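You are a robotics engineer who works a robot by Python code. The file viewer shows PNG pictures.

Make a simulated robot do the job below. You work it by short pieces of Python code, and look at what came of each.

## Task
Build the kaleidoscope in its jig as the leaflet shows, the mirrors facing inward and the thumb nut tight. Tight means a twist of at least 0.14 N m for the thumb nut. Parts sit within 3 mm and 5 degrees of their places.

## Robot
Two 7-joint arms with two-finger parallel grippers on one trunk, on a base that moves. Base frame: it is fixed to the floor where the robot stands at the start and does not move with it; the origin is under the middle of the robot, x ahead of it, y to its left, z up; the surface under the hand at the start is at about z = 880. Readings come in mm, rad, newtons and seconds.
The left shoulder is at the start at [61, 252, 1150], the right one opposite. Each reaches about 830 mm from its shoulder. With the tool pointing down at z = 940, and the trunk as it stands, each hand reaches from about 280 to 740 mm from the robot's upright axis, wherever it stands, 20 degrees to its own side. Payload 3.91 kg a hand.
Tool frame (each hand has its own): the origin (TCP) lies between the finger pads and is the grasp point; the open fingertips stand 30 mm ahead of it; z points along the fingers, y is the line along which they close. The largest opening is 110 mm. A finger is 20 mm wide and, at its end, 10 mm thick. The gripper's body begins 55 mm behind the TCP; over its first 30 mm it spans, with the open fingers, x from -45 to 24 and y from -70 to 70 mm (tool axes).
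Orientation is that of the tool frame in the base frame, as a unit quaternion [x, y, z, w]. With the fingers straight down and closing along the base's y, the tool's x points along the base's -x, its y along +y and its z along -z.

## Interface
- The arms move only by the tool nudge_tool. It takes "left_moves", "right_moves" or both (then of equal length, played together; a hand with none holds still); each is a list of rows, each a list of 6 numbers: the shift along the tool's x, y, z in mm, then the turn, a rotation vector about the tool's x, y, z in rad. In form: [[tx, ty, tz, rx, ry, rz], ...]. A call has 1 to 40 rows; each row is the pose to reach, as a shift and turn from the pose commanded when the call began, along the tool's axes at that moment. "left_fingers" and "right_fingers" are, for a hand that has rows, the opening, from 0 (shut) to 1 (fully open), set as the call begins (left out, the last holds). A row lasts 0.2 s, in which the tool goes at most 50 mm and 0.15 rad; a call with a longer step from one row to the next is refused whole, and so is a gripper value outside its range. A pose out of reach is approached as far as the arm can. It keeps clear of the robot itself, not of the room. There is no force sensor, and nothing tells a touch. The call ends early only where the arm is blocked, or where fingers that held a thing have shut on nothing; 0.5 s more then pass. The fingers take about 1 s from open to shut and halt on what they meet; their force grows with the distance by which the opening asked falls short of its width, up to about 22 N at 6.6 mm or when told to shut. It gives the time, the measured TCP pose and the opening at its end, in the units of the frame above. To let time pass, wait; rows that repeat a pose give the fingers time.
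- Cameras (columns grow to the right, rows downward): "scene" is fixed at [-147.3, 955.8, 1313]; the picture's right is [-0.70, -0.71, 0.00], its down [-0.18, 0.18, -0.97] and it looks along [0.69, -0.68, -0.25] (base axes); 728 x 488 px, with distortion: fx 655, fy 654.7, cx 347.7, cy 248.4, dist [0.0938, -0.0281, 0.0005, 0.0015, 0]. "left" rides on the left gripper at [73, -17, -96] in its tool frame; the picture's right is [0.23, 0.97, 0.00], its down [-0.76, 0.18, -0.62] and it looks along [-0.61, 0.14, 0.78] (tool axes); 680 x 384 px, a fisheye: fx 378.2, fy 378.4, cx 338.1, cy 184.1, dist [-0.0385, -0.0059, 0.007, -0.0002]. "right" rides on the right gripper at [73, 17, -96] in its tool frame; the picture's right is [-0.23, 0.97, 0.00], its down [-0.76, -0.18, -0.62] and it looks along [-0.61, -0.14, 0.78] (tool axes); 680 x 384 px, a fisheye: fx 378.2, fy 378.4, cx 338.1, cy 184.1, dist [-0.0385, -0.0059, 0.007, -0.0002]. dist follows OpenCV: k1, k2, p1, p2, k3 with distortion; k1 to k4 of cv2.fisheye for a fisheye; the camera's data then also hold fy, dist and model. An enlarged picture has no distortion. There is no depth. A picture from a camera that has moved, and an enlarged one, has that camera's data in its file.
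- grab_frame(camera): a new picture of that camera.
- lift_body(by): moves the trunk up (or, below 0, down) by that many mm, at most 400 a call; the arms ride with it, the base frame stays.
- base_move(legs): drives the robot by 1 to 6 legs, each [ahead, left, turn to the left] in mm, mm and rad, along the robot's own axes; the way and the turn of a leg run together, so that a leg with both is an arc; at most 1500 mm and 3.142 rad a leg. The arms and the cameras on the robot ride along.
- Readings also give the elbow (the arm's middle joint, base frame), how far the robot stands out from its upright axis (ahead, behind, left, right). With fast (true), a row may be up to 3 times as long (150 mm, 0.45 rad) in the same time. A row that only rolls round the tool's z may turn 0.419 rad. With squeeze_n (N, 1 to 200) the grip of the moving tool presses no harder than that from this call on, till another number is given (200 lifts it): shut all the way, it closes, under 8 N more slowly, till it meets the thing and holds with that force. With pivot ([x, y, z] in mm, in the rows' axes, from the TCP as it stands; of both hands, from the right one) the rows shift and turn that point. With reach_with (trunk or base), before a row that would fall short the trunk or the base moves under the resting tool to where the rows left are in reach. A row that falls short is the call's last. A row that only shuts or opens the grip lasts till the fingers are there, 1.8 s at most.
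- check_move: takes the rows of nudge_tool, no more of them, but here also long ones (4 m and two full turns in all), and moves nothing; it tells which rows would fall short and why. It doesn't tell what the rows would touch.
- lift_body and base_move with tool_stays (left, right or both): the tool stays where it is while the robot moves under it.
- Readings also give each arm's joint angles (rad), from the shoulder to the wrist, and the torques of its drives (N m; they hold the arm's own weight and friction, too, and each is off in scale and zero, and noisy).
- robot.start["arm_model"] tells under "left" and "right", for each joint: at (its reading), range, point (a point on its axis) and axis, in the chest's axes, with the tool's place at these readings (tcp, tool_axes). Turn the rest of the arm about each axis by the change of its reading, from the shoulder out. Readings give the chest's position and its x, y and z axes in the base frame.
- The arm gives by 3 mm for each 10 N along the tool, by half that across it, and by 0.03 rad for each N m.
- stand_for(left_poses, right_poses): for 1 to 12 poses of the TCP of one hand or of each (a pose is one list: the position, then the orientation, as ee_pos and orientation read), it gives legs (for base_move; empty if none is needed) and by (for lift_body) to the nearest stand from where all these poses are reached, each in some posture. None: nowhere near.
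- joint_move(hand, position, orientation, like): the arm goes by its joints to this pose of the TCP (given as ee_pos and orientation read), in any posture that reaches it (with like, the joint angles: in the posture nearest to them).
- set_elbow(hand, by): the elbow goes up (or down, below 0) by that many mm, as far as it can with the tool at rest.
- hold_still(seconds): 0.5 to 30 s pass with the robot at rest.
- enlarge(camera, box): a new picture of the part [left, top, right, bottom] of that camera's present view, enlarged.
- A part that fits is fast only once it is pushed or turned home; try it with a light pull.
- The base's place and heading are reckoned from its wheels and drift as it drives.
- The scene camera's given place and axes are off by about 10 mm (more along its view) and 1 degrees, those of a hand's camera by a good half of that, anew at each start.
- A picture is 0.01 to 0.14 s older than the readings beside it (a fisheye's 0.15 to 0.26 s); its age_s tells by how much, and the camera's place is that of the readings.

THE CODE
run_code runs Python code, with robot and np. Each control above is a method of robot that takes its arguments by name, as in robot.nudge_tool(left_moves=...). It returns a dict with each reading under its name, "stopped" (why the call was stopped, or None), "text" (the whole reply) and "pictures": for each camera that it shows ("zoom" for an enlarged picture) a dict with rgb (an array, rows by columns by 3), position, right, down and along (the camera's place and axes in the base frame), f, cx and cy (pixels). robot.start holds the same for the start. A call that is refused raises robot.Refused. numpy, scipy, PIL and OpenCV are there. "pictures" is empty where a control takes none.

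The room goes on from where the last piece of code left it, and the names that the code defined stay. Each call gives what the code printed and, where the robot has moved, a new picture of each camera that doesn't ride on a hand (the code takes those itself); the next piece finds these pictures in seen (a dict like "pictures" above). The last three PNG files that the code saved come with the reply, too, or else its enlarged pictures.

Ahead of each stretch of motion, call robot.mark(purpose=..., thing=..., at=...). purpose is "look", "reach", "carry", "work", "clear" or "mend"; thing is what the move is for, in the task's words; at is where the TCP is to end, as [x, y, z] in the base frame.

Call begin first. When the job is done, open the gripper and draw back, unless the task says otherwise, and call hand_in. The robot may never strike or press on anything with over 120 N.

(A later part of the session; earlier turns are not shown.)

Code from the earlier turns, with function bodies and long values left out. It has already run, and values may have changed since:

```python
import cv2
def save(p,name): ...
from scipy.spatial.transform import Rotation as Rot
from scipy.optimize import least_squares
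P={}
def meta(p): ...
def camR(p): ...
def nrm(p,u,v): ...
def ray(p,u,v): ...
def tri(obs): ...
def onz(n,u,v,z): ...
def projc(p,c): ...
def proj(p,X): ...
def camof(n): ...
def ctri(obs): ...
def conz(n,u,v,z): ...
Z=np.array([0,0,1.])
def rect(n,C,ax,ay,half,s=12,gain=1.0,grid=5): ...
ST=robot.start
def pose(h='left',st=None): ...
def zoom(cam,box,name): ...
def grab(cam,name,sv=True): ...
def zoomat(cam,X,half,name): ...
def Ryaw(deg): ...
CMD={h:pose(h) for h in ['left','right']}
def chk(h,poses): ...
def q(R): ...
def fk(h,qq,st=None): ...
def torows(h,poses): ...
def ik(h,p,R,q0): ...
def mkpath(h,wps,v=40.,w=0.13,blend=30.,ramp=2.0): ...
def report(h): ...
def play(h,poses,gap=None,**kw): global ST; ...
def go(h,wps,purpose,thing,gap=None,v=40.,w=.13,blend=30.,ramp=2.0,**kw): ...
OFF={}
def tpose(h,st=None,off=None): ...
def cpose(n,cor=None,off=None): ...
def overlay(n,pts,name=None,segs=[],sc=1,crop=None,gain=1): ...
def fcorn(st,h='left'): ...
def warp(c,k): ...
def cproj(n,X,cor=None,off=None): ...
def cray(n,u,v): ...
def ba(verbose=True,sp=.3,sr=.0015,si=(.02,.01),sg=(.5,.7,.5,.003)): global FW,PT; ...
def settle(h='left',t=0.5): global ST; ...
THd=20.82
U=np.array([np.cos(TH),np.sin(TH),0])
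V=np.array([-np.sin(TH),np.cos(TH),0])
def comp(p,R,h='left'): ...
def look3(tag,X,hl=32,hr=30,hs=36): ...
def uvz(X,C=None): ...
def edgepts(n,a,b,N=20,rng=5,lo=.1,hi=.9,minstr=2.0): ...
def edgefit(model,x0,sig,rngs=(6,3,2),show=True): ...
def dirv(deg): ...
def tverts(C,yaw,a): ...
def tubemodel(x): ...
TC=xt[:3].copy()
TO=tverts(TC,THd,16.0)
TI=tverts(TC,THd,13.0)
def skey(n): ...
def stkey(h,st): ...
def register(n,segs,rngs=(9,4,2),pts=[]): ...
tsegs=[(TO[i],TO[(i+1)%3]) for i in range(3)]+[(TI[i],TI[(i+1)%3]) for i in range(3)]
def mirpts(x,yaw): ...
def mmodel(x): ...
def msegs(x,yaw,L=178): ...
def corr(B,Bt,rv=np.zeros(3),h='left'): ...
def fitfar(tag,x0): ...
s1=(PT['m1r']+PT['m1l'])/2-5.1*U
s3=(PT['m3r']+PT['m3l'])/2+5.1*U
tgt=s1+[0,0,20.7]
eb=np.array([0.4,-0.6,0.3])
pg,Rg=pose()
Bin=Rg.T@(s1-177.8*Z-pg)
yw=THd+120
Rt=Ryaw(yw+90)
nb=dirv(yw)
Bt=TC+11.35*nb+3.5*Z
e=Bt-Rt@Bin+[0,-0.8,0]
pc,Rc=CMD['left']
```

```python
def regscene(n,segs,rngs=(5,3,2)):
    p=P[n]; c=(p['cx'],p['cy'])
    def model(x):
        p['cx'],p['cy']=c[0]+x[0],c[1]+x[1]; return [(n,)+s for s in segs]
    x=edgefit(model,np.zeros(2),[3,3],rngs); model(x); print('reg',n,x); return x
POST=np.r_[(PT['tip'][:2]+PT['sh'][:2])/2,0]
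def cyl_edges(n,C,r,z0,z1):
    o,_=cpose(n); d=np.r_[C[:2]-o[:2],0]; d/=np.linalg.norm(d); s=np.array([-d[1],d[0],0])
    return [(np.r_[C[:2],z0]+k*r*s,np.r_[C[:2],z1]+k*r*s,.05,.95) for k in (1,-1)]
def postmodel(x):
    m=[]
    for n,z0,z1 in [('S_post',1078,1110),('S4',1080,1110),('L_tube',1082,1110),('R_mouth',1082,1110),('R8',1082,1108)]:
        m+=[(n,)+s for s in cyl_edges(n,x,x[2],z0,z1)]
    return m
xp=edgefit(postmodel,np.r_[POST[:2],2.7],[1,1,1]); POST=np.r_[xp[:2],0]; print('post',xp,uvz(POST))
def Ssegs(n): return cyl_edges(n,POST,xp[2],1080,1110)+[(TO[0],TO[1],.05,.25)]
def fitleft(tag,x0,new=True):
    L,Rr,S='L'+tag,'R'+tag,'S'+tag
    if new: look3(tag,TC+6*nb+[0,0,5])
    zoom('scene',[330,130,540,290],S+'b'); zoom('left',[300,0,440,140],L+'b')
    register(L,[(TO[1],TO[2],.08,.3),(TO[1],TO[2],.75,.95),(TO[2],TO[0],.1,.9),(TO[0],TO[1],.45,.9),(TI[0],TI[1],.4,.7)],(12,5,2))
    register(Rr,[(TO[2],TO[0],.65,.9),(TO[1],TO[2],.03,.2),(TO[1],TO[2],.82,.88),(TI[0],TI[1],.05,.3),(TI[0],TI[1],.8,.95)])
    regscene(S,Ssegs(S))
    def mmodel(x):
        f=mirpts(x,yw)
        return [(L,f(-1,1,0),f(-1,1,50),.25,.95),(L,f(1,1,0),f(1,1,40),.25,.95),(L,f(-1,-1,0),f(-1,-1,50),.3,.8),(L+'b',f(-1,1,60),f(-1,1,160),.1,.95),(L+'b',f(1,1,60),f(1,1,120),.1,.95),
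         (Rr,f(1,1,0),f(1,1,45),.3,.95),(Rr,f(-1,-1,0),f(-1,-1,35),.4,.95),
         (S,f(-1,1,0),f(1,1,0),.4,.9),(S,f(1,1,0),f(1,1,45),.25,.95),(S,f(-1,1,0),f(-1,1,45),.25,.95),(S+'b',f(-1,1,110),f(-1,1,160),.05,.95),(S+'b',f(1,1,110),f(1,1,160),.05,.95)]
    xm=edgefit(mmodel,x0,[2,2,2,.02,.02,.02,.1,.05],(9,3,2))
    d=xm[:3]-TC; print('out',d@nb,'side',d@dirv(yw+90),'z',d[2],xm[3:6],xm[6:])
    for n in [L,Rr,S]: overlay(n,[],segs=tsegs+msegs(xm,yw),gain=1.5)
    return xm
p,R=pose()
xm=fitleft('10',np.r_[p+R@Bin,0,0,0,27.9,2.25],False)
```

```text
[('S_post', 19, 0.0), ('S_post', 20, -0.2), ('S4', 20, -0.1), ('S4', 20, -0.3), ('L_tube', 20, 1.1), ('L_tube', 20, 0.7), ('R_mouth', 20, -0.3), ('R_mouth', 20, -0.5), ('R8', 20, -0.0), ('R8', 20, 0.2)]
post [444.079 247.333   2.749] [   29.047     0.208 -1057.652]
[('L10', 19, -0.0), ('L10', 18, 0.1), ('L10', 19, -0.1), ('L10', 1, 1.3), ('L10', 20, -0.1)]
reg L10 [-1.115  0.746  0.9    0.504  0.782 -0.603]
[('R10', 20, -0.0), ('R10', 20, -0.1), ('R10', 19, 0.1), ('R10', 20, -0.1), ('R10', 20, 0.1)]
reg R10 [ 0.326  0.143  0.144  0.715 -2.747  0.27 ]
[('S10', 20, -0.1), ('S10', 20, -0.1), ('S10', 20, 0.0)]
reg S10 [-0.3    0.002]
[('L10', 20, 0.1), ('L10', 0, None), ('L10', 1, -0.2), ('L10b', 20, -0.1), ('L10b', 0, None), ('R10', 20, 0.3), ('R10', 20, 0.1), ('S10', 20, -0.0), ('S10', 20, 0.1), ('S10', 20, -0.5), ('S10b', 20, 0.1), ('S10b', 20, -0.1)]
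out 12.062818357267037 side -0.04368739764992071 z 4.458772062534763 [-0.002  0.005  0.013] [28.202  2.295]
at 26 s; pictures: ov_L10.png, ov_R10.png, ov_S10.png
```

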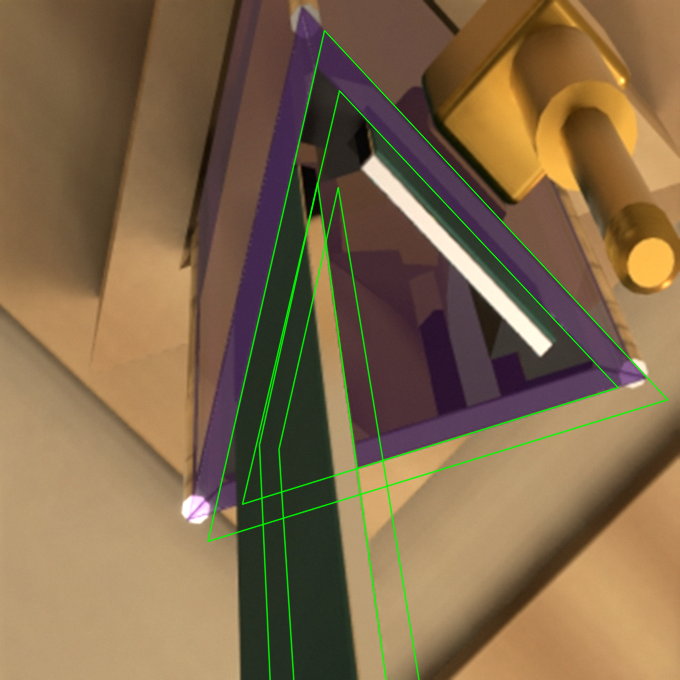

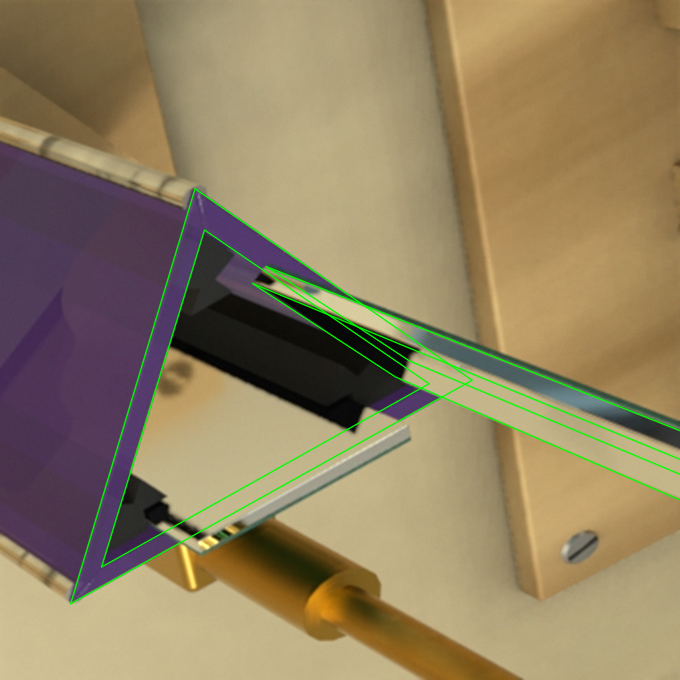

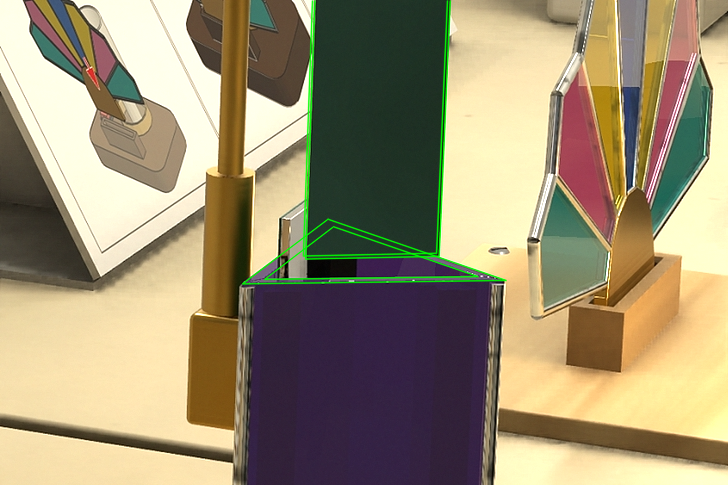

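```python
def seed(n,pts):
    k=skey(n); OFF[k]=np.zeros(6)
    print('raw',[cproj(n,X)[0]-[u,v] for X,u,v in pts])
    def f(x):
        OFF[k]=x; return np.r_[np.concatenate([cproj(n,X)[0]-[u,v] for X,u,v in pts]),x/([.6]*3+[.003]*3)]
    s=least_squares(f,np.zeros(6),x_scale=[1]*3+[.003]*3); OFF[k]=s.x; print('seed',s.x*[1,1,1,1e3,1e3,1e3],s.fun[:-6])
seed('L10',[(TO[2],302,6),(TO[1],649,377),(TO[0],190,523),(POST+1122.9*Z,650,263),(POST+1073.6*Z,586,136)])
LOFF=OFF[skey('L10')].copy()
xm=fitleft('10',xm*[1,1,1,1,1,0,0,0]+[0,0,0,0,0,0,28,2.3],False)
```

```text
raw [array([ 8.209, 23.651]), array([ 6.182, 22.977]), array([ 4.555, 18.885]), array([ 8.822, 26.21 ]), array([ 8.183, 23.5  ])]
seed [ 0.009 -1.394  0.924 -3.74   0.885 -4.44 ] [-0.319  0.649  0.497  0.502 -1.213 -0.581  0.396  0.46   0.628 -0.677]
[('L10', 20, -0.1), ('L10', 20, 0.2), ('L10', 20, 0.1), ('L10', 20, -0.6), ('L10', 19, 1.6)]
reg L10 [ 0.034 -1.591  0.505 -4.105  0.508 -0.165]
[('R10', 20, -0.0), ('R10', 20, -0.1), ('R10', 19, 0.1), ('R10', 20, -0.1), ('R10', 20, 0.0)]
reg R10 [ 0.295  0.071  0.222  0.742 -2.917  0.513]
[('S10', 20, -0.1), ('S10', 20, -0.1), ('S10', 20, 0.0)]
reg S10 [-0.001 -0.   ]
[('L10', 14, -0.2), ('L10', 20, -0.4), ('L10', 20, 0.5), ('L10b', 20, 0.1), ('L10b', 19, -0.2), ('R10', 17, -0.7), ('R10', 20, 0.4), ('S10', 20, 0.0), ('S10', 20, 0.1), ('S10', 19, -0.7), ('S10b', 20, 0.1), ('S10b', 20, -0.1)]
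out 12.268881734216006 side -0.030218884057648474 z 4.508397663573078 [-0.004  0.003 -0.013] [28.009  2.   ]
at 26 s; pictures: ov_L10.png, ov_R10.png, ov_S10.png
```

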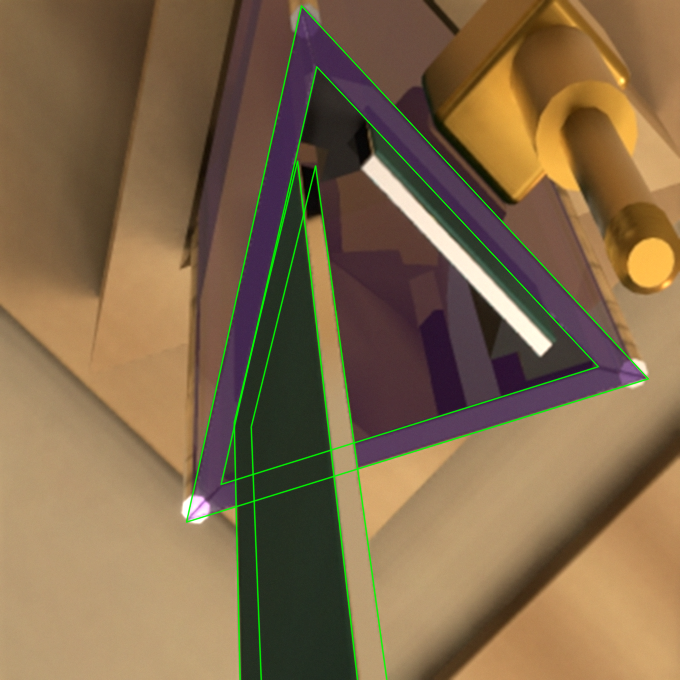

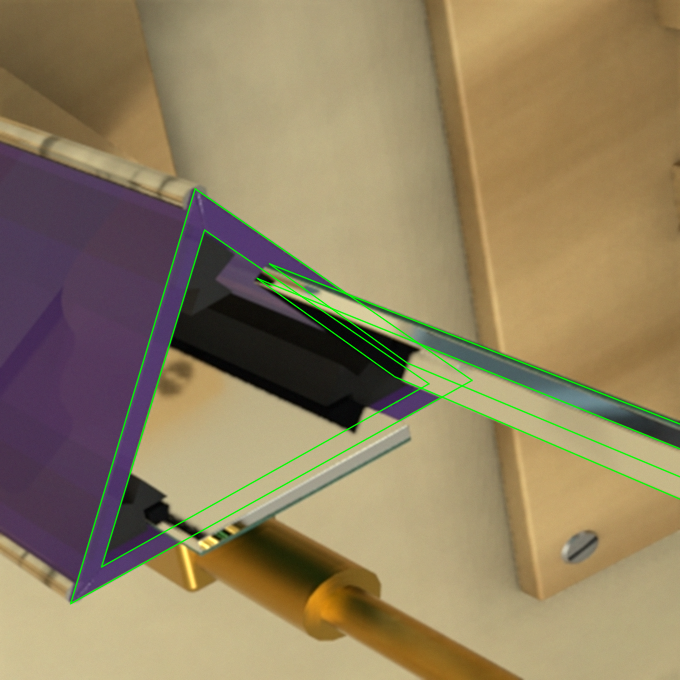

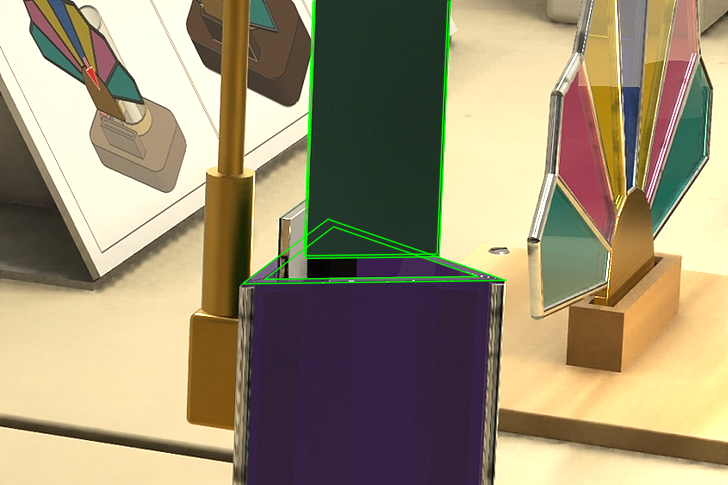

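```python
B=TC+12.15*nb+4.5*Z-0.04*dirv(yw+90)
Bt=TC+11.15*nb-1.3*Z
go('left',[corr(B,Bt)],'carry','mirror',v=4,ramp=1)
settle()
look3('11',TC+6*nb+[0,0,5]); OFF[skey('L11')]=OFF[skey('L10')].copy()
xm=fitleft('11',np.r_[Bt,-.003,.004,0,28,2.2],False)
```

```text
t 26.9 stopped None pos [ 408.6  244.5 1253.8] err [-1.317  0.797 -0.051] rot err [0.001 0.003 0.002] gap 1.3
  q [0.087, 2.47, 0.848, 1.751, -0.707, 1.642, 1.651] tau [9.94, 4.56, 4.72, -5.33, -0.05, -0.1, 0.09] chest [43.0, -0.2, 1159.0] base [-4.0, 0.2, 0.004]
t 27.4 stopped None pos [ 408.6  244.5 1253.8] err [-1.317  0.797 -0.051] rot err [0.001 0.003 0.004] gap 1.3
  q [0.087, 2.47, 0.848, 1.751, -0.707, 1.642, 1.651] tau [10.16, 4.91, 5.08, -5.56, -0.01, -0.04, 0.0] chest [43.0, -0.2, 1159.0] base [-4.0, 0.2, 0.004]
[('L11', 20, 0.0), ('L11', 19, 0.0), ('L11', 20, 0.1), ('L11', 20, -0.6), ('L11', 19, 1.7)]
reg L11 [-0.144 -1.129  0.101 -3.557  0.574 -0.573]
[('R11', 20, -0.1), ('R11', 20, -0.1), ('R11', 18, 0.0), ('R11', 20, -0.1), ('R11', 20, 0.0)]
reg R11 [ 0.31   0.128  0.2    0.749 -2.657  0.412]
[('S11', 20, -0.2), ('S11', 20, -0.0), ('S11', 20, 0.0)]
reg S11 [-0.276  0.009]
[('L11', 12, -0.2), ('L11', 20, -0.2), ('L11', 20, 0.4), ('L11b', 20, 0.1), ('L11b', 18, -0.1), ('R11', 9, -1.3), ('R11', 20, 0.1), ('S11', 20, 0.0), ('S11', 20, 0.0), ('S11', 20, -0.1), ('S11b', 20, 0.0), ('S11b', 20, -0.0)]
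out 11.438934108714088 side 0.20379326710151346 z 0.042331255265253276 [-0.003  0.005 -0.014] [27.967  1.983]
at 27 s; pictures: scene, ov_L11.png, ov_R11.png, ov_S11.png
```

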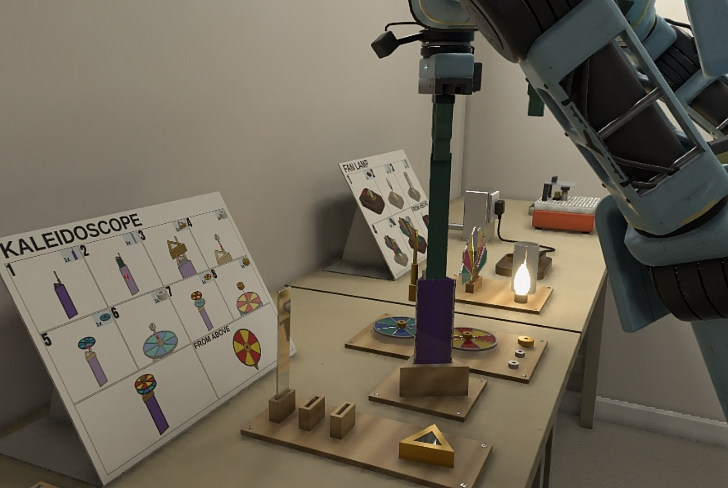

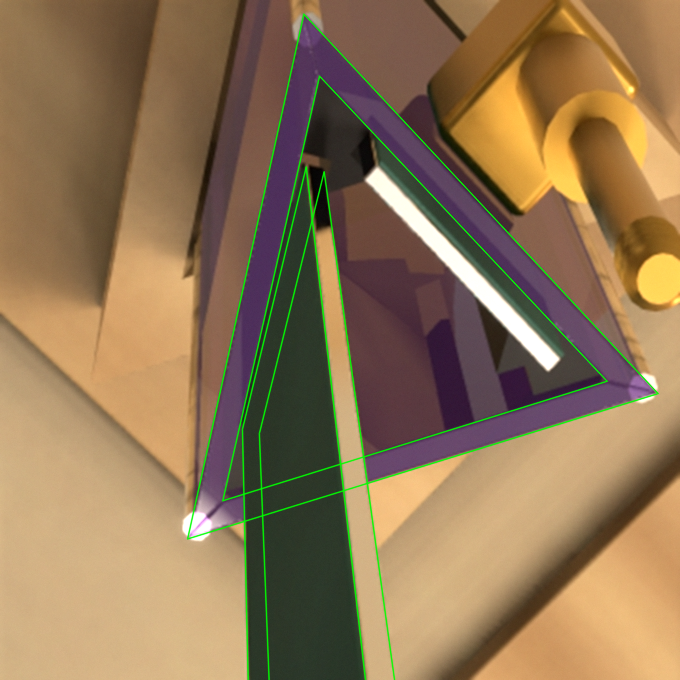

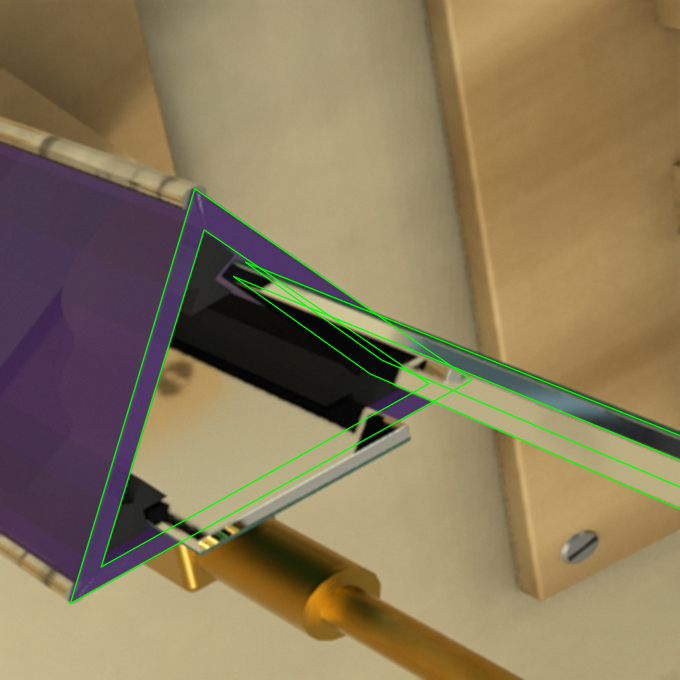

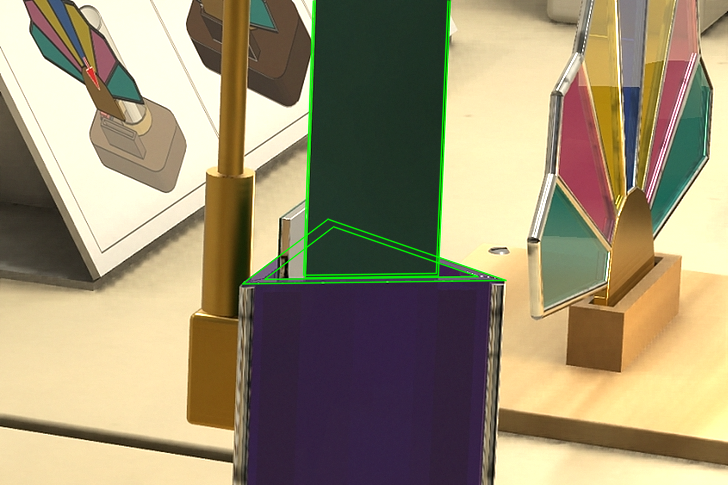

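```python
pc,Rc=CMD['left']
go('left',[(pc-5.5*Z-0.15*dirv(yw+90),Rc)],'carry','mirror',v=4,ramp=1)
settle()
look3('12',TC+6*nb+[0,0,5]); OFF[skey('L12')]=OFF[skey('L11')].copy()
xm=fitleft('12',np.r_[xm[:2],TC[2]-7.2,-.003,.004,0,28,2.2],False)
```

```text
t 28.1 stopped None pos [ 409.9  245.5 1248.6] err [-0.111  1.68   0.249] rot err [0.001 0.003 0.004] gap 1.3
  q [0.084, 2.466, 0.843, 1.766, -0.714, 1.628, 1.655] tau [9.84, 4.7, 4.87, -5.18, -0.02, -0.08, 0.08] chest [43.1, -0.2, 1159.0] base [-4.0, 0.2, 0.004]
t 28.6 stopped None pos [ 409.8  245.5 1248.6] err [-0.211  1.68   0.249] rot err [0.001 0.003 0.004] gap 1.3
  q [0.084, 2.466, 0.843, 1.766, -0.712, 1.628, 1.655] tau [10.24, 4.96, 4.95, -5.42, 0.01, -0.05, 0.03] chest [43.1, -0.2, 1159.0] base [-4.0, 0.2, 0.004]
[('L12', 20, 0.1), ('L12', 20, 0.0), ('L12', 3, 0.9), ('L12', 20, -0.0), ('L12', 4, 1.7)]
reg L12 [-1.665 -1.39  -4.236 -3.869  1.369  1.921]
[('R12', 20, -0.1), ('R12', 20, -0.1), ('R12', 19, 0.0), ('R12', 20, -0.1), ('R12', 20, 0.1)]
reg R12 [ 0.302  0.109  0.2    0.797 -2.661  0.394]
[('S12', 20, -0.2), ('S12', 20, 0.1), ('S12', 20, 0.0)]
reg S12 [-0.265  0.01 ]
[('L12', 17, -0.1), ('L12', 16, -0.9), ('L12', 1, 0.1), ('L12b', 20, 0.0), ('L12b', 18, -0.3), ('R12', 20, -2.1), ('R12', 20, -0.2), ('S12', 0, None), ('S12', 20, 0.1), ('S12', 20, 0.1), ('S12b', 20, 0.0), ('S12b', 20, 0.0)]
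out 10.888376520342172 side 0.36796834708130727 z -7.200653287787873 [-0.002  0.005 -0.01 ] [27.996  1.49 ]
at 29 s; pictures: scene, ov_L12.png, ov_R12.png, ov_S12.png
```

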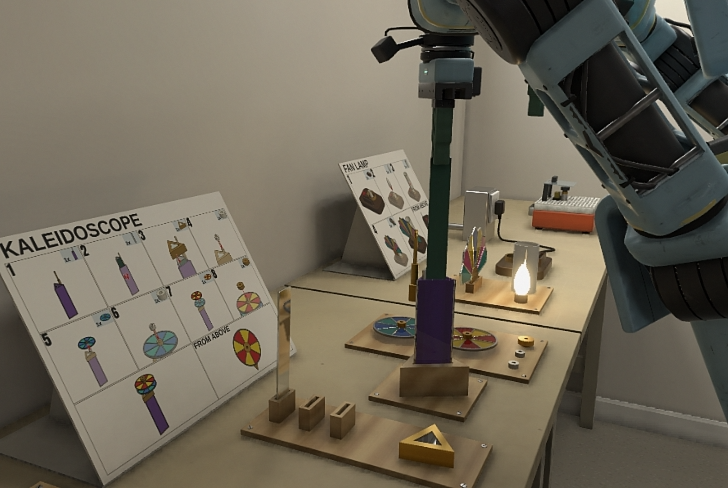

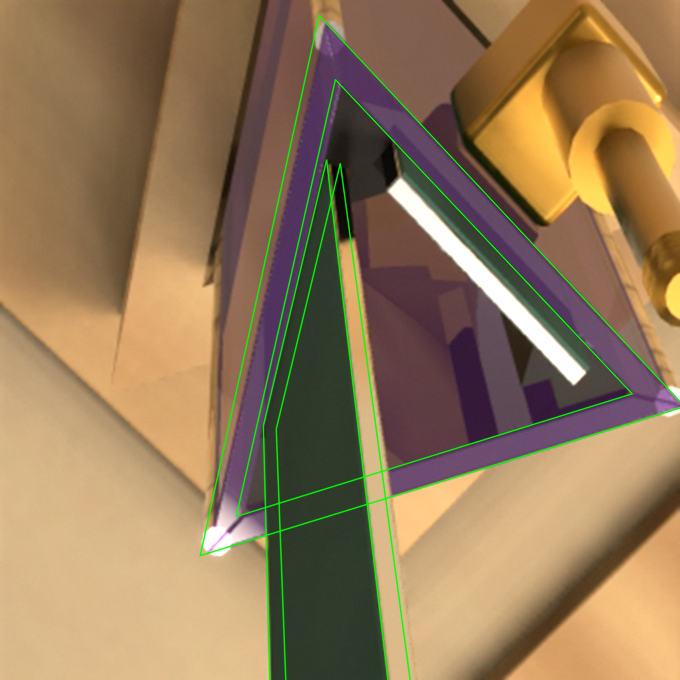

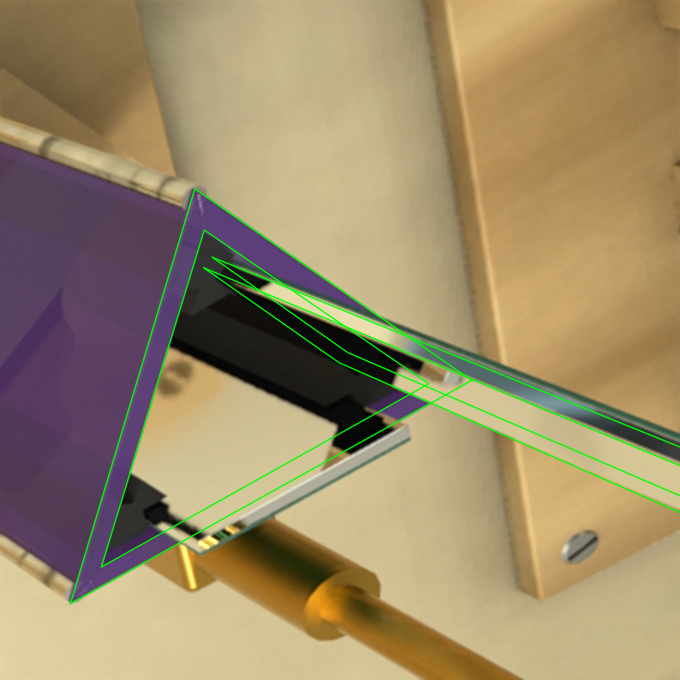

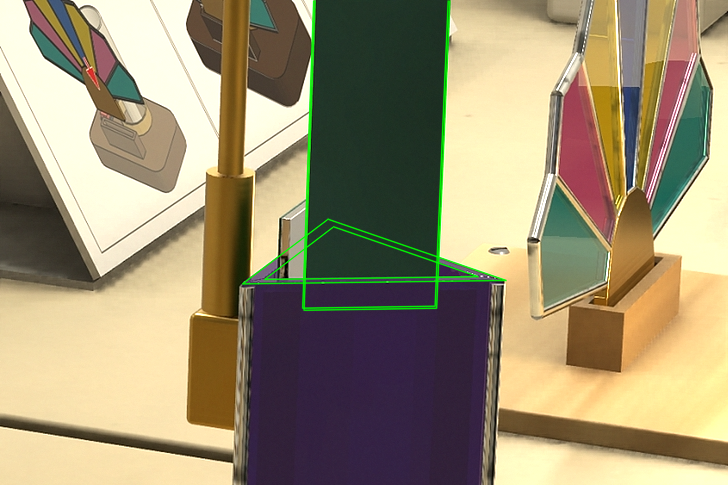

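```python
save(np.clip(np.hstack([P[n]['rgb'][:,0:340] for n in ['L10b','L11b','L12b']])*1.7,0,255).astype(np.uint8),'cmp.png')
save(cv2.resize(np.clip(np.hstack([P[n]['rgb'][200:340,170:330] for n in ['R10','R11','R12']])*2.5,0,255).astype(np.uint8),None,fx=2.5,fy=2.5,interpolation=cv2.INTER_CUBIC),'cmp2.png')
```

```text
at 29 s; pictures: cmp.png, cmp2.png
```

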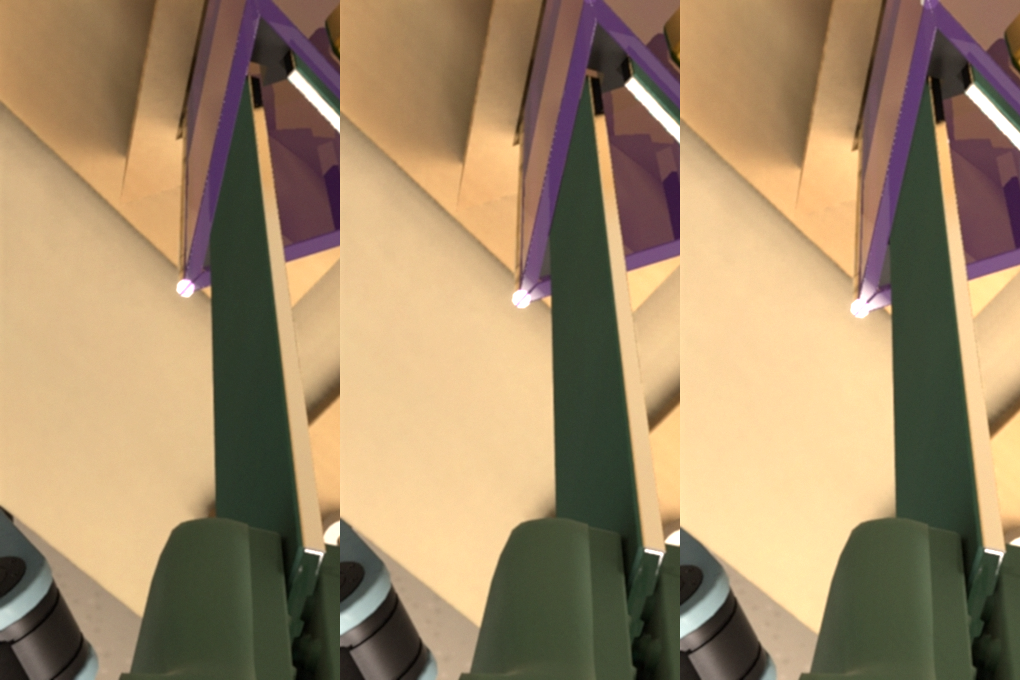

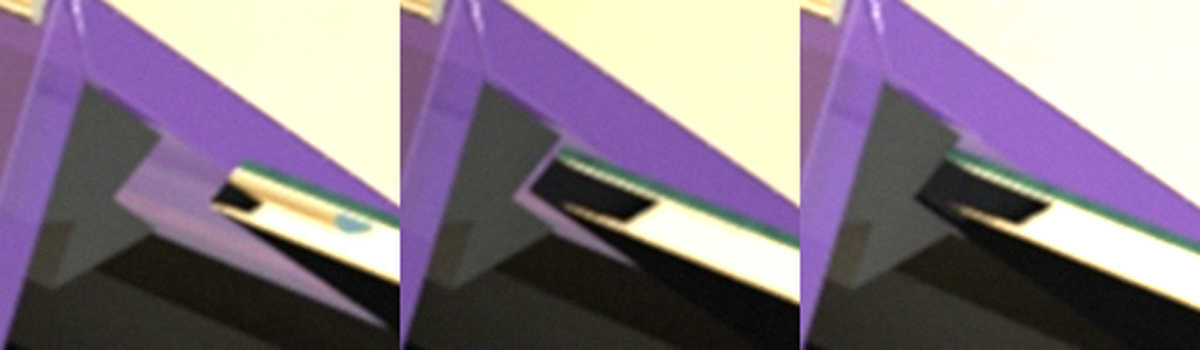

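```python
p,R=pose()
zoomat('scene',p+R@[0,0,25],26,'S12f'); zoom('left',[315,85,395,165],'L12f')
top=xm[:3]+Rot.from_rotvec(xm[3:6]).apply(Z)*177.8
save(rect('S12f',top+1.15*nb,dirv(yw+90),-Z,(24,18),16,2.2,grid=2),'rect.png')
```

```text
at 29 s; pictures: S12f.png, L12f.png, rect.png
```

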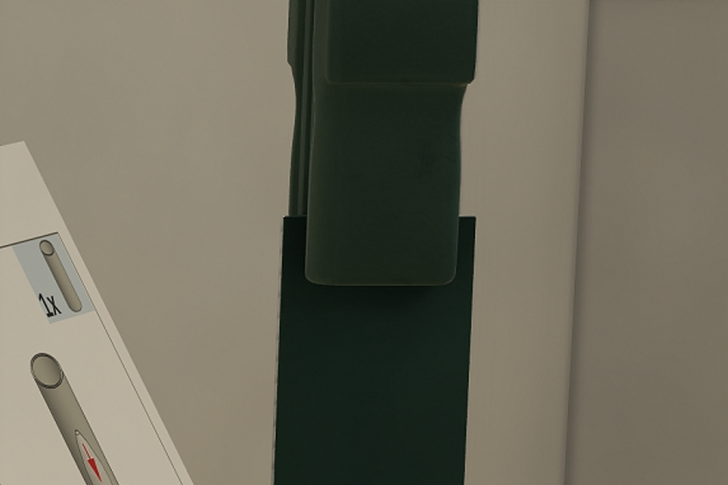

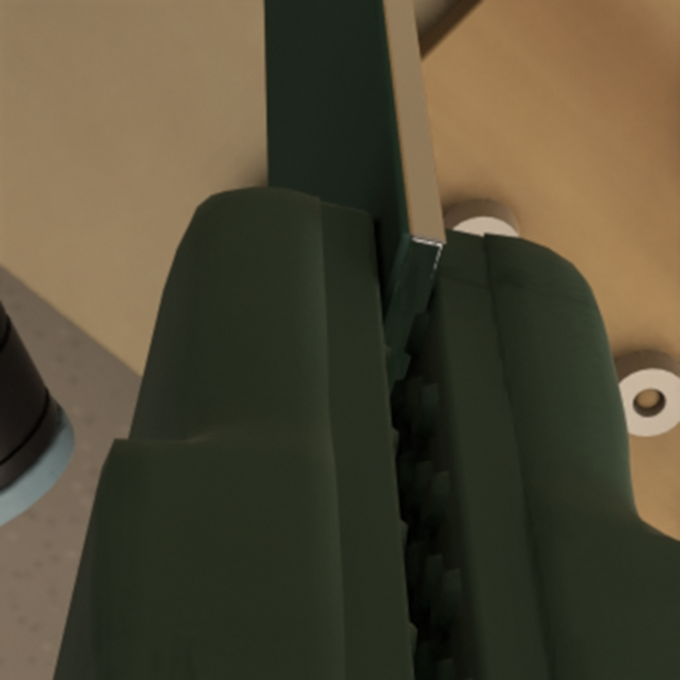

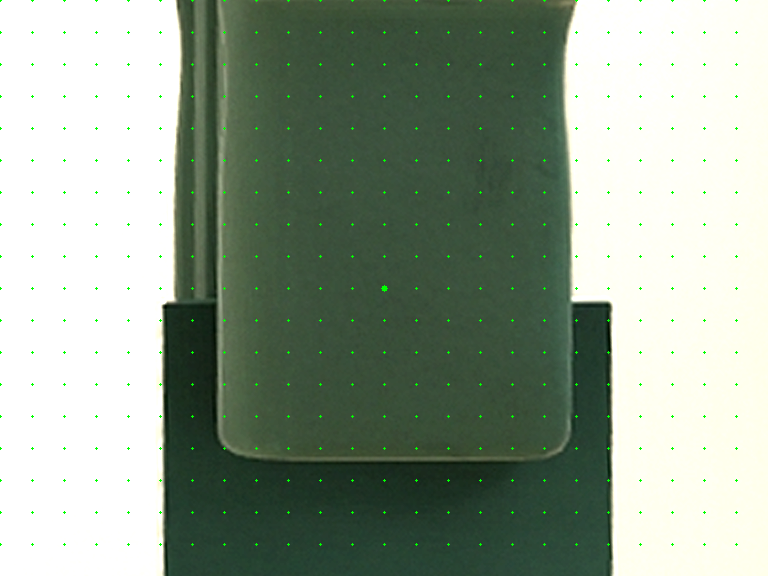

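```python
B=xm[:3]; rv=np.array([.0025,-.005,0.0])
p1,R1=corr(B,B-30*Z+0.2*nb-0.2*dirv(yw+90),rv)
go('left',[(p1,R1),(np.r_[p1[:2],1089.4],R1)],'work','mirror',v=16,ramp=2,blend=5)
settle()
look3('13',TC+3*nb+[0,0,5],hl=85)
```

```text
t 31.4 stopped None pos [ 406.2  243.2 1091.2] err [-2.792 -0.406  1.8  ] rot err [-0.001  0.006  0.   ] gap 1.3
  q [-0.115, 2.36, 0.764, 2.098, -0.984, 1.292, 1.834] tau [10.78, 5.7, 5.71, -3.68, 0.08, -0.1, 0.06] chest [42.7, 0.2, 1158.1] base [-4.0, 0.2, 0.004]
t 31.9 stopped None pos [ 406.2  243.1 1091.2] err [-2.792 -0.506  1.8  ] rot err [-0.001  0.006  0.   ] gap 1.3
  q [-0.115, 2.36, 0.764, 2.098, -0.984, 1.292, 1.834] tau [11.18, 4.77, 5.97, -4.15, 0.12, -0.05, 0.03] chest [42.7, 0.2, 1158.1] base [-4.0, 0.2, 0.004]
at 32 s; pictures: scene, L13.png, R13.png, S13.png
```

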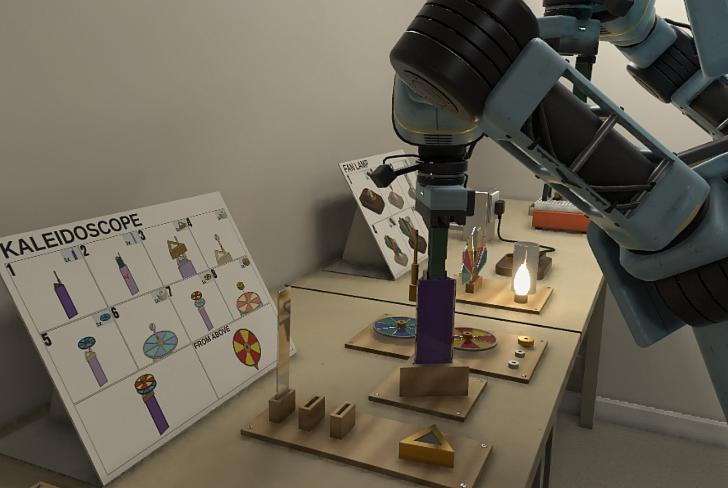

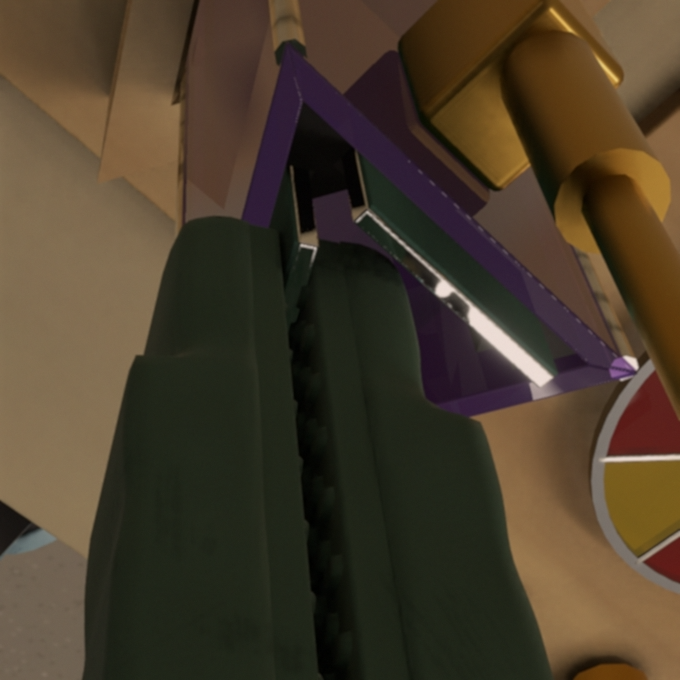

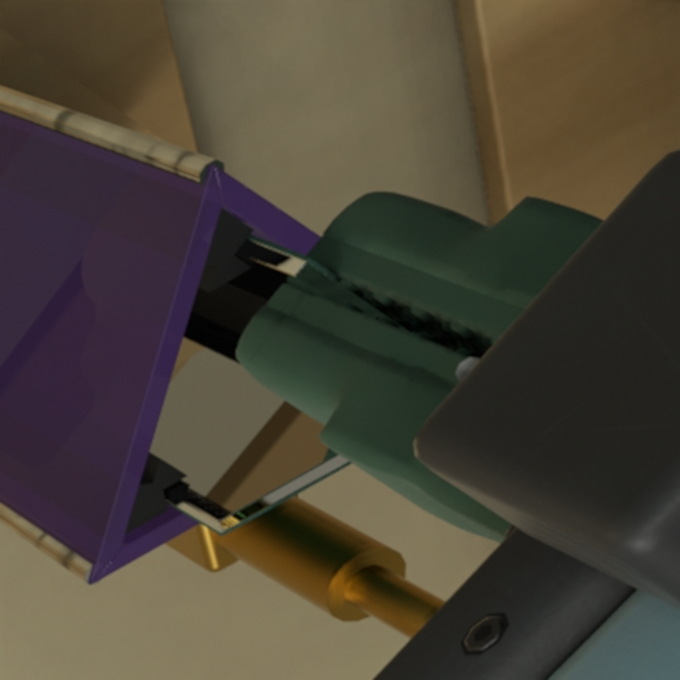

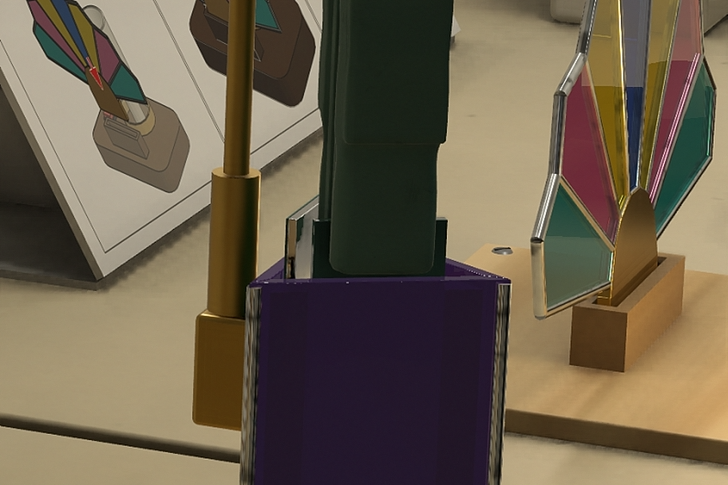

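```python
pc,Rc=CMD['left']
robot.mark(purpose='clear',thing='mirror',at=[float(x) for x in pc+25*Z])
play('left',[CMD['left']],gap=4.8)
assert ST['left_finger_gap']>3.5
go('left',[(pc+25*Z,Rc)],'clear','mirror',v=14,ramp=1)
tgt=s3+[0,0,20.7]; eb=np.array([-0.3,-1.5,-0.8])
go('left',[(pc+[0,0,85]+10*nb,Ryaw(yw+85)),(tgt+eb+[0,0,60],Ryaw(THd+90)),(tgt+eb,Ryaw(THd+90))],'reach','mirror',gap=30,blend=[30,35],w=.145)
settle()
print('off',uvz(pose()[0],tgt))
zoomat('scene',s3,40,'S14a'); zoomat('right',s3,30,'R14a'); zoomat('left',s3,60,'L14a');
```

```text
t 32.6 stopped None pos [ 406.2  243.1 1091.3] err [-2.792 -0.506  1.9  ] rot err [-0.001  0.006  0.   ] gap 5.0
  q [-0.115, 2.36, 0.764, 2.098, -0.984, 1.292, 1.834] tau [10.63, 4.89, 5.75, -4.19, 0.01, -0.01, 0.0] chest [42.7, 0.2, 1158.1] base [-4.0, 0.2, 0.004]
t 33.7 stopped None pos [ 407.3  244.8 1114.5] err [-1.692  1.194  0.1  ] rot err [-0.003  0.005  0.   ] gap 5.0
  q [-0.075, 2.363, 0.784, 2.065, -0.935, 1.346, 1.808] tau [11.01, 5.77, 5.8, -4.54, 0.05, 0.05, -0.02] chest [42.7, 0.2, 1158.1] base [-4.0, 0.2, 0.004]
t 37.7 stopped None pos [ 497.   448.9 1085.5] err [ 0.75   1.512 -0.132] rot err [-0.    -0.    -0.004] gap 30.1
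  q [-0.375, 2.054, 0.92, 1.569, -1.248, 1.607, -0.833] tau [12.97, 8.06, 6.95, -1.97, -0.04, -0.14, 0.06] chest [42.8, 0.3, 1157.7] base [-4.0, 0.2, 0.004]
t 38.2 stopped None pos [ 496.9  448.8 1085.7] err [0.65  1.412 0.068] rot err [-0.001 -0.002 -0.004] gap 30.1
  q [-0.375, 2.054, 0.92, 1.571, -1.248, 1.607, -0.831] tau [12.88, 8.16, 7.21, -2.13, 0.04, -0.04, 0.04] chest [42.8, 0.2, 1157.7] base [-4.0, 0.2, 0.004]
off [ 0.296 -0.207 -0.732]
at 38 s; pictures: scene, S14a.png, R14a.png, L14a.png
```

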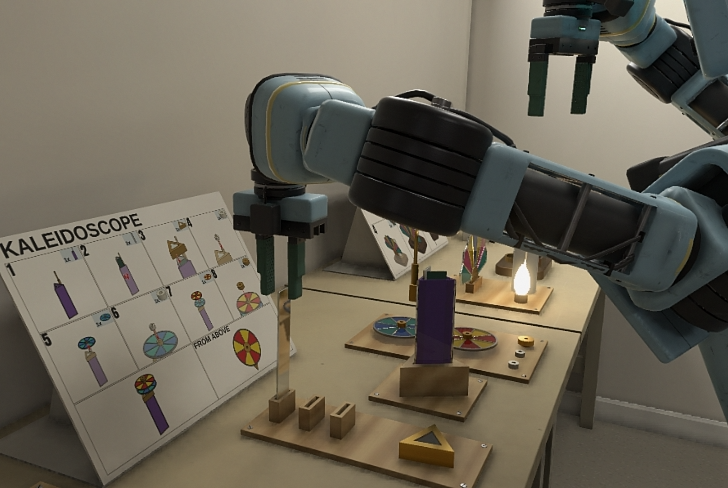

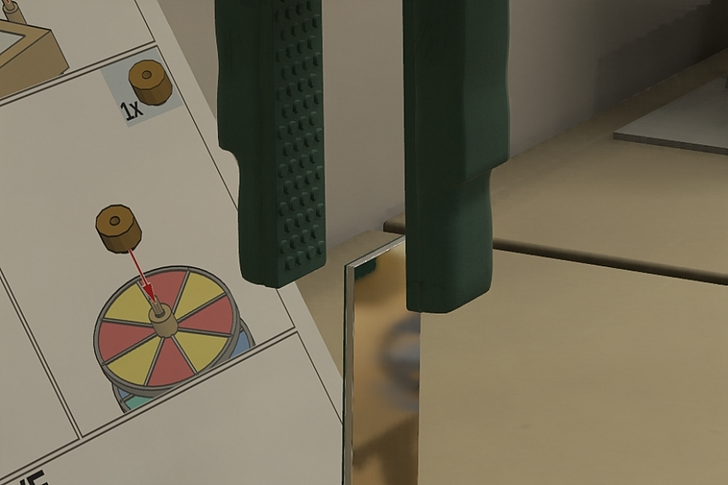

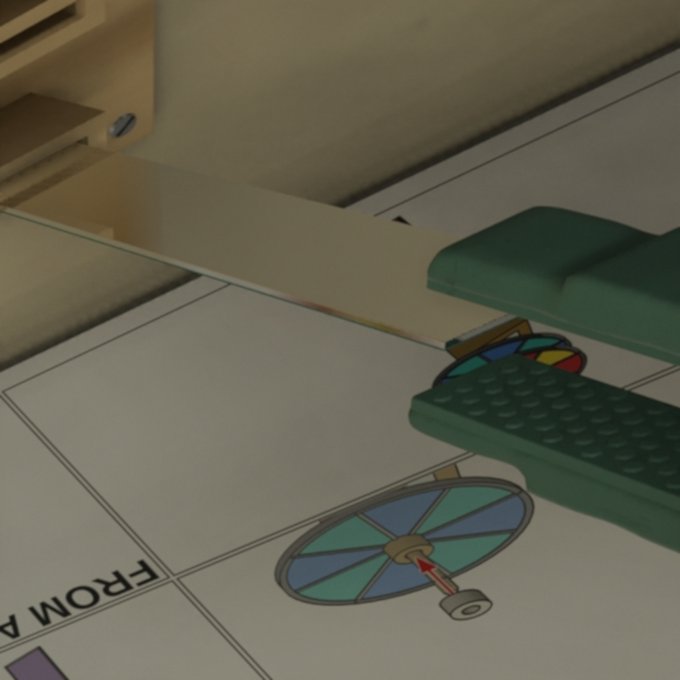

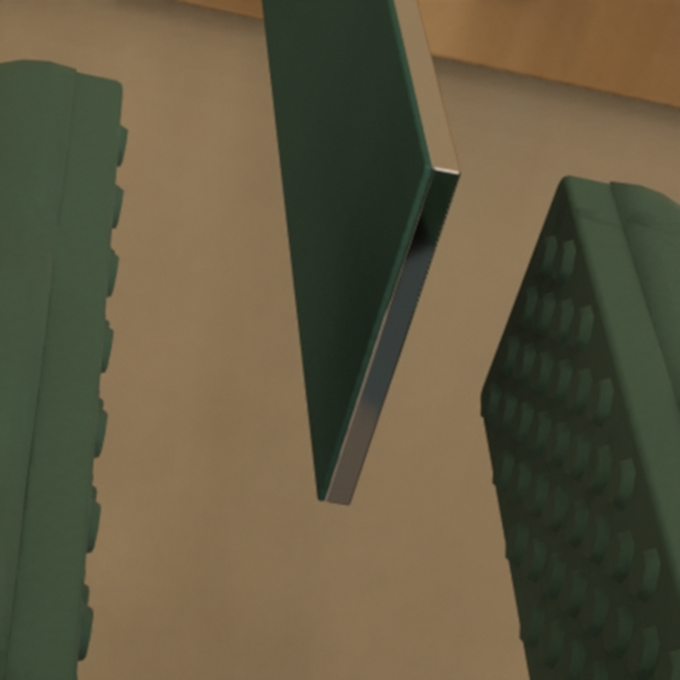

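```python
OFF[skey('R14a')]=OFF[[j for j in OFF if j[0]=='right'][0]].copy()
dR=cproj('R14a',PT['m3r'])[0]-[448,349]; dS=cproj('S14a',PT['m3l'])[0]-[350,267]; print(dR,dS)
a=ctri([('R14a',412+dR[0],395+dR[1]),('S14a',326,264)]); b=ctri([('R14a',518+dR[0],355+dR[1]),('S14a',279,289)])
print(uvz(a[0],s3),a[1],uvz(b[0],s3),b[1])
p,R=pose()
for u,v in [(444,171),(335,502)]:
    for z in [1065.2,1065.7,1066.2]: print(z,R.T@(conz('L14a',u,v,z)-p))
zoomat('right',TC+[0,0,5],30,'R14'); zoomat('scene',TC+[0,0,5],36,'S14');
```

```text
[-2.893 -4.316] [-0.906 -0.773]
[ 15.331 -10.74   -9.919] [0.61, 0.61] [15.694  8.574 -9.371] [0.24, 0.24]
1065.2 [14.465  3.68  20.52 ]
1065.7 [14.712  3.559 20.02 ]
1066.2 [14.959  3.439 19.521]
1065.2 [-13.17    3.801  20.474]
1065.7 [-12.808   3.68   19.975]
1066.2 [-12.446   3.559  19.476]
at 38 s; pictures: R14.png, S14.png
```

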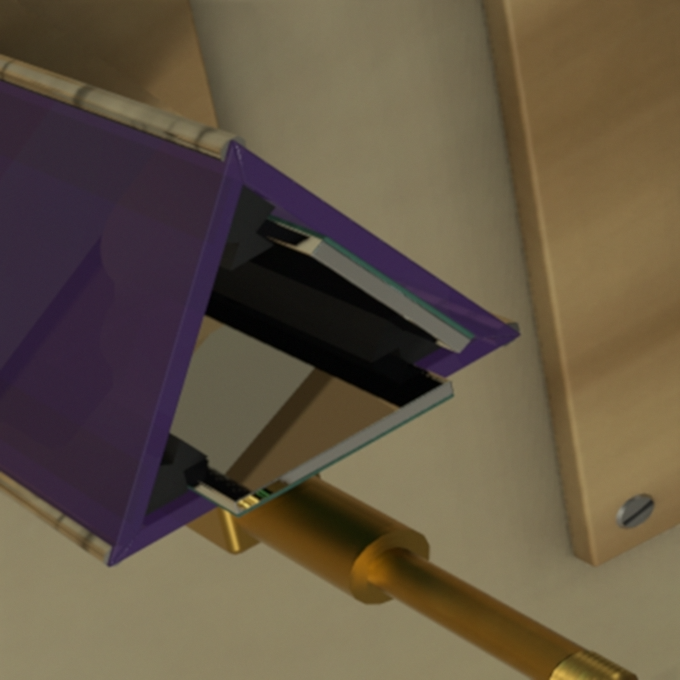

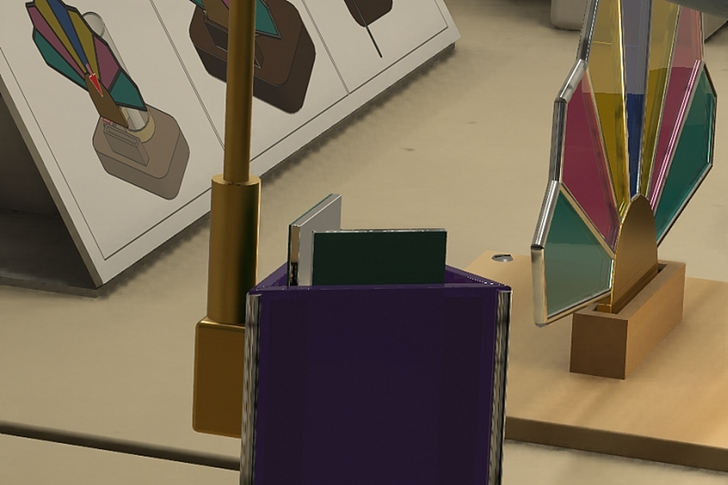

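```python
pc,Rc=CMD['left']
robot.mark(purpose='reach',thing='mirror',at=[float(x) for x in tgt])
play('left',[CMD['left']],gap=0,squeeze_n=22)
assert 0.7<ST['left_finger_gap']<3
pg,Rg=pose(); Bin=np.array([0.3,0,pg[2]-888.0]); print(Bin)
yw=THd-120; Rt=Ryaw(yw+90); nb=dirv(yw)
Bt=TC+11.35*nb+4.5*Z+0.8*dirv(230); e=Bt-Rt@Bin+[0,-1.0,-0.5]
hi=e[2]+24
go('left',[(pc+[0,0,70],Rc),(np.r_[(TC-12*U+75*V)[:2],hi],Ryaw(yw+120)),(np.r_[e[:2],hi],Rt),(e+[0,0,10],Rt)],'carry','mirror',blend=[28,25,12],v=30,w=.13)
settle()
look3('15',TC+6*nb+[0,0,8])
```

```text
t 39.0 stopped None pos [ 496.9  448.8 1085.8] err [0.65  1.412 0.168] rot err [-0.002 -0.003 -0.004] gap 1.8
  q [-0.375, 2.054, 0.92, 1.571, -1.248, 1.607, -0.831] tau [12.5, 8.5, 7.17, -2.14, 0.04, -0.09, 0.05] chest [42.7, 0.2, 1157.7] base [-4.0, 0.2, 0.004]
[  0.3   0.  197.8]
t 43.7 stopped None pos [ 413.8  226.5 1270.7] err [-1.173  2.551  1.248] rot err [-0.    -0.002  0.   ] gap 1.8
  q [-0.094, 2.45, 1.133, 1.682, -0.794, 1.775, -2.409] tau [11.2, 4.49, 5.28, -5.09, 0.01, -0.01, 0.05] chest [42.5, 0.3, 1158.3] base [-4.0, 0.2, 0.004]
t 44.2 stopped None pos [ 413.9  226.5 1270.9] err [-1.073  2.551  1.448] rot err [-0.    -0.002  0.   ] gap 1.8
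  q [-0.094, 2.45, 1.133, 1.682, -0.794, 1.775, -2.407] tau [11.67, 3.93, 5.29, -4.74, 0.02, -0.04, 0.04] chest [42.6, 0.2, 1158.3] base [-4.0, 0.2, 0.004]
at 44 s; pictures: scene, L15.png, R15.png, S15.png
```

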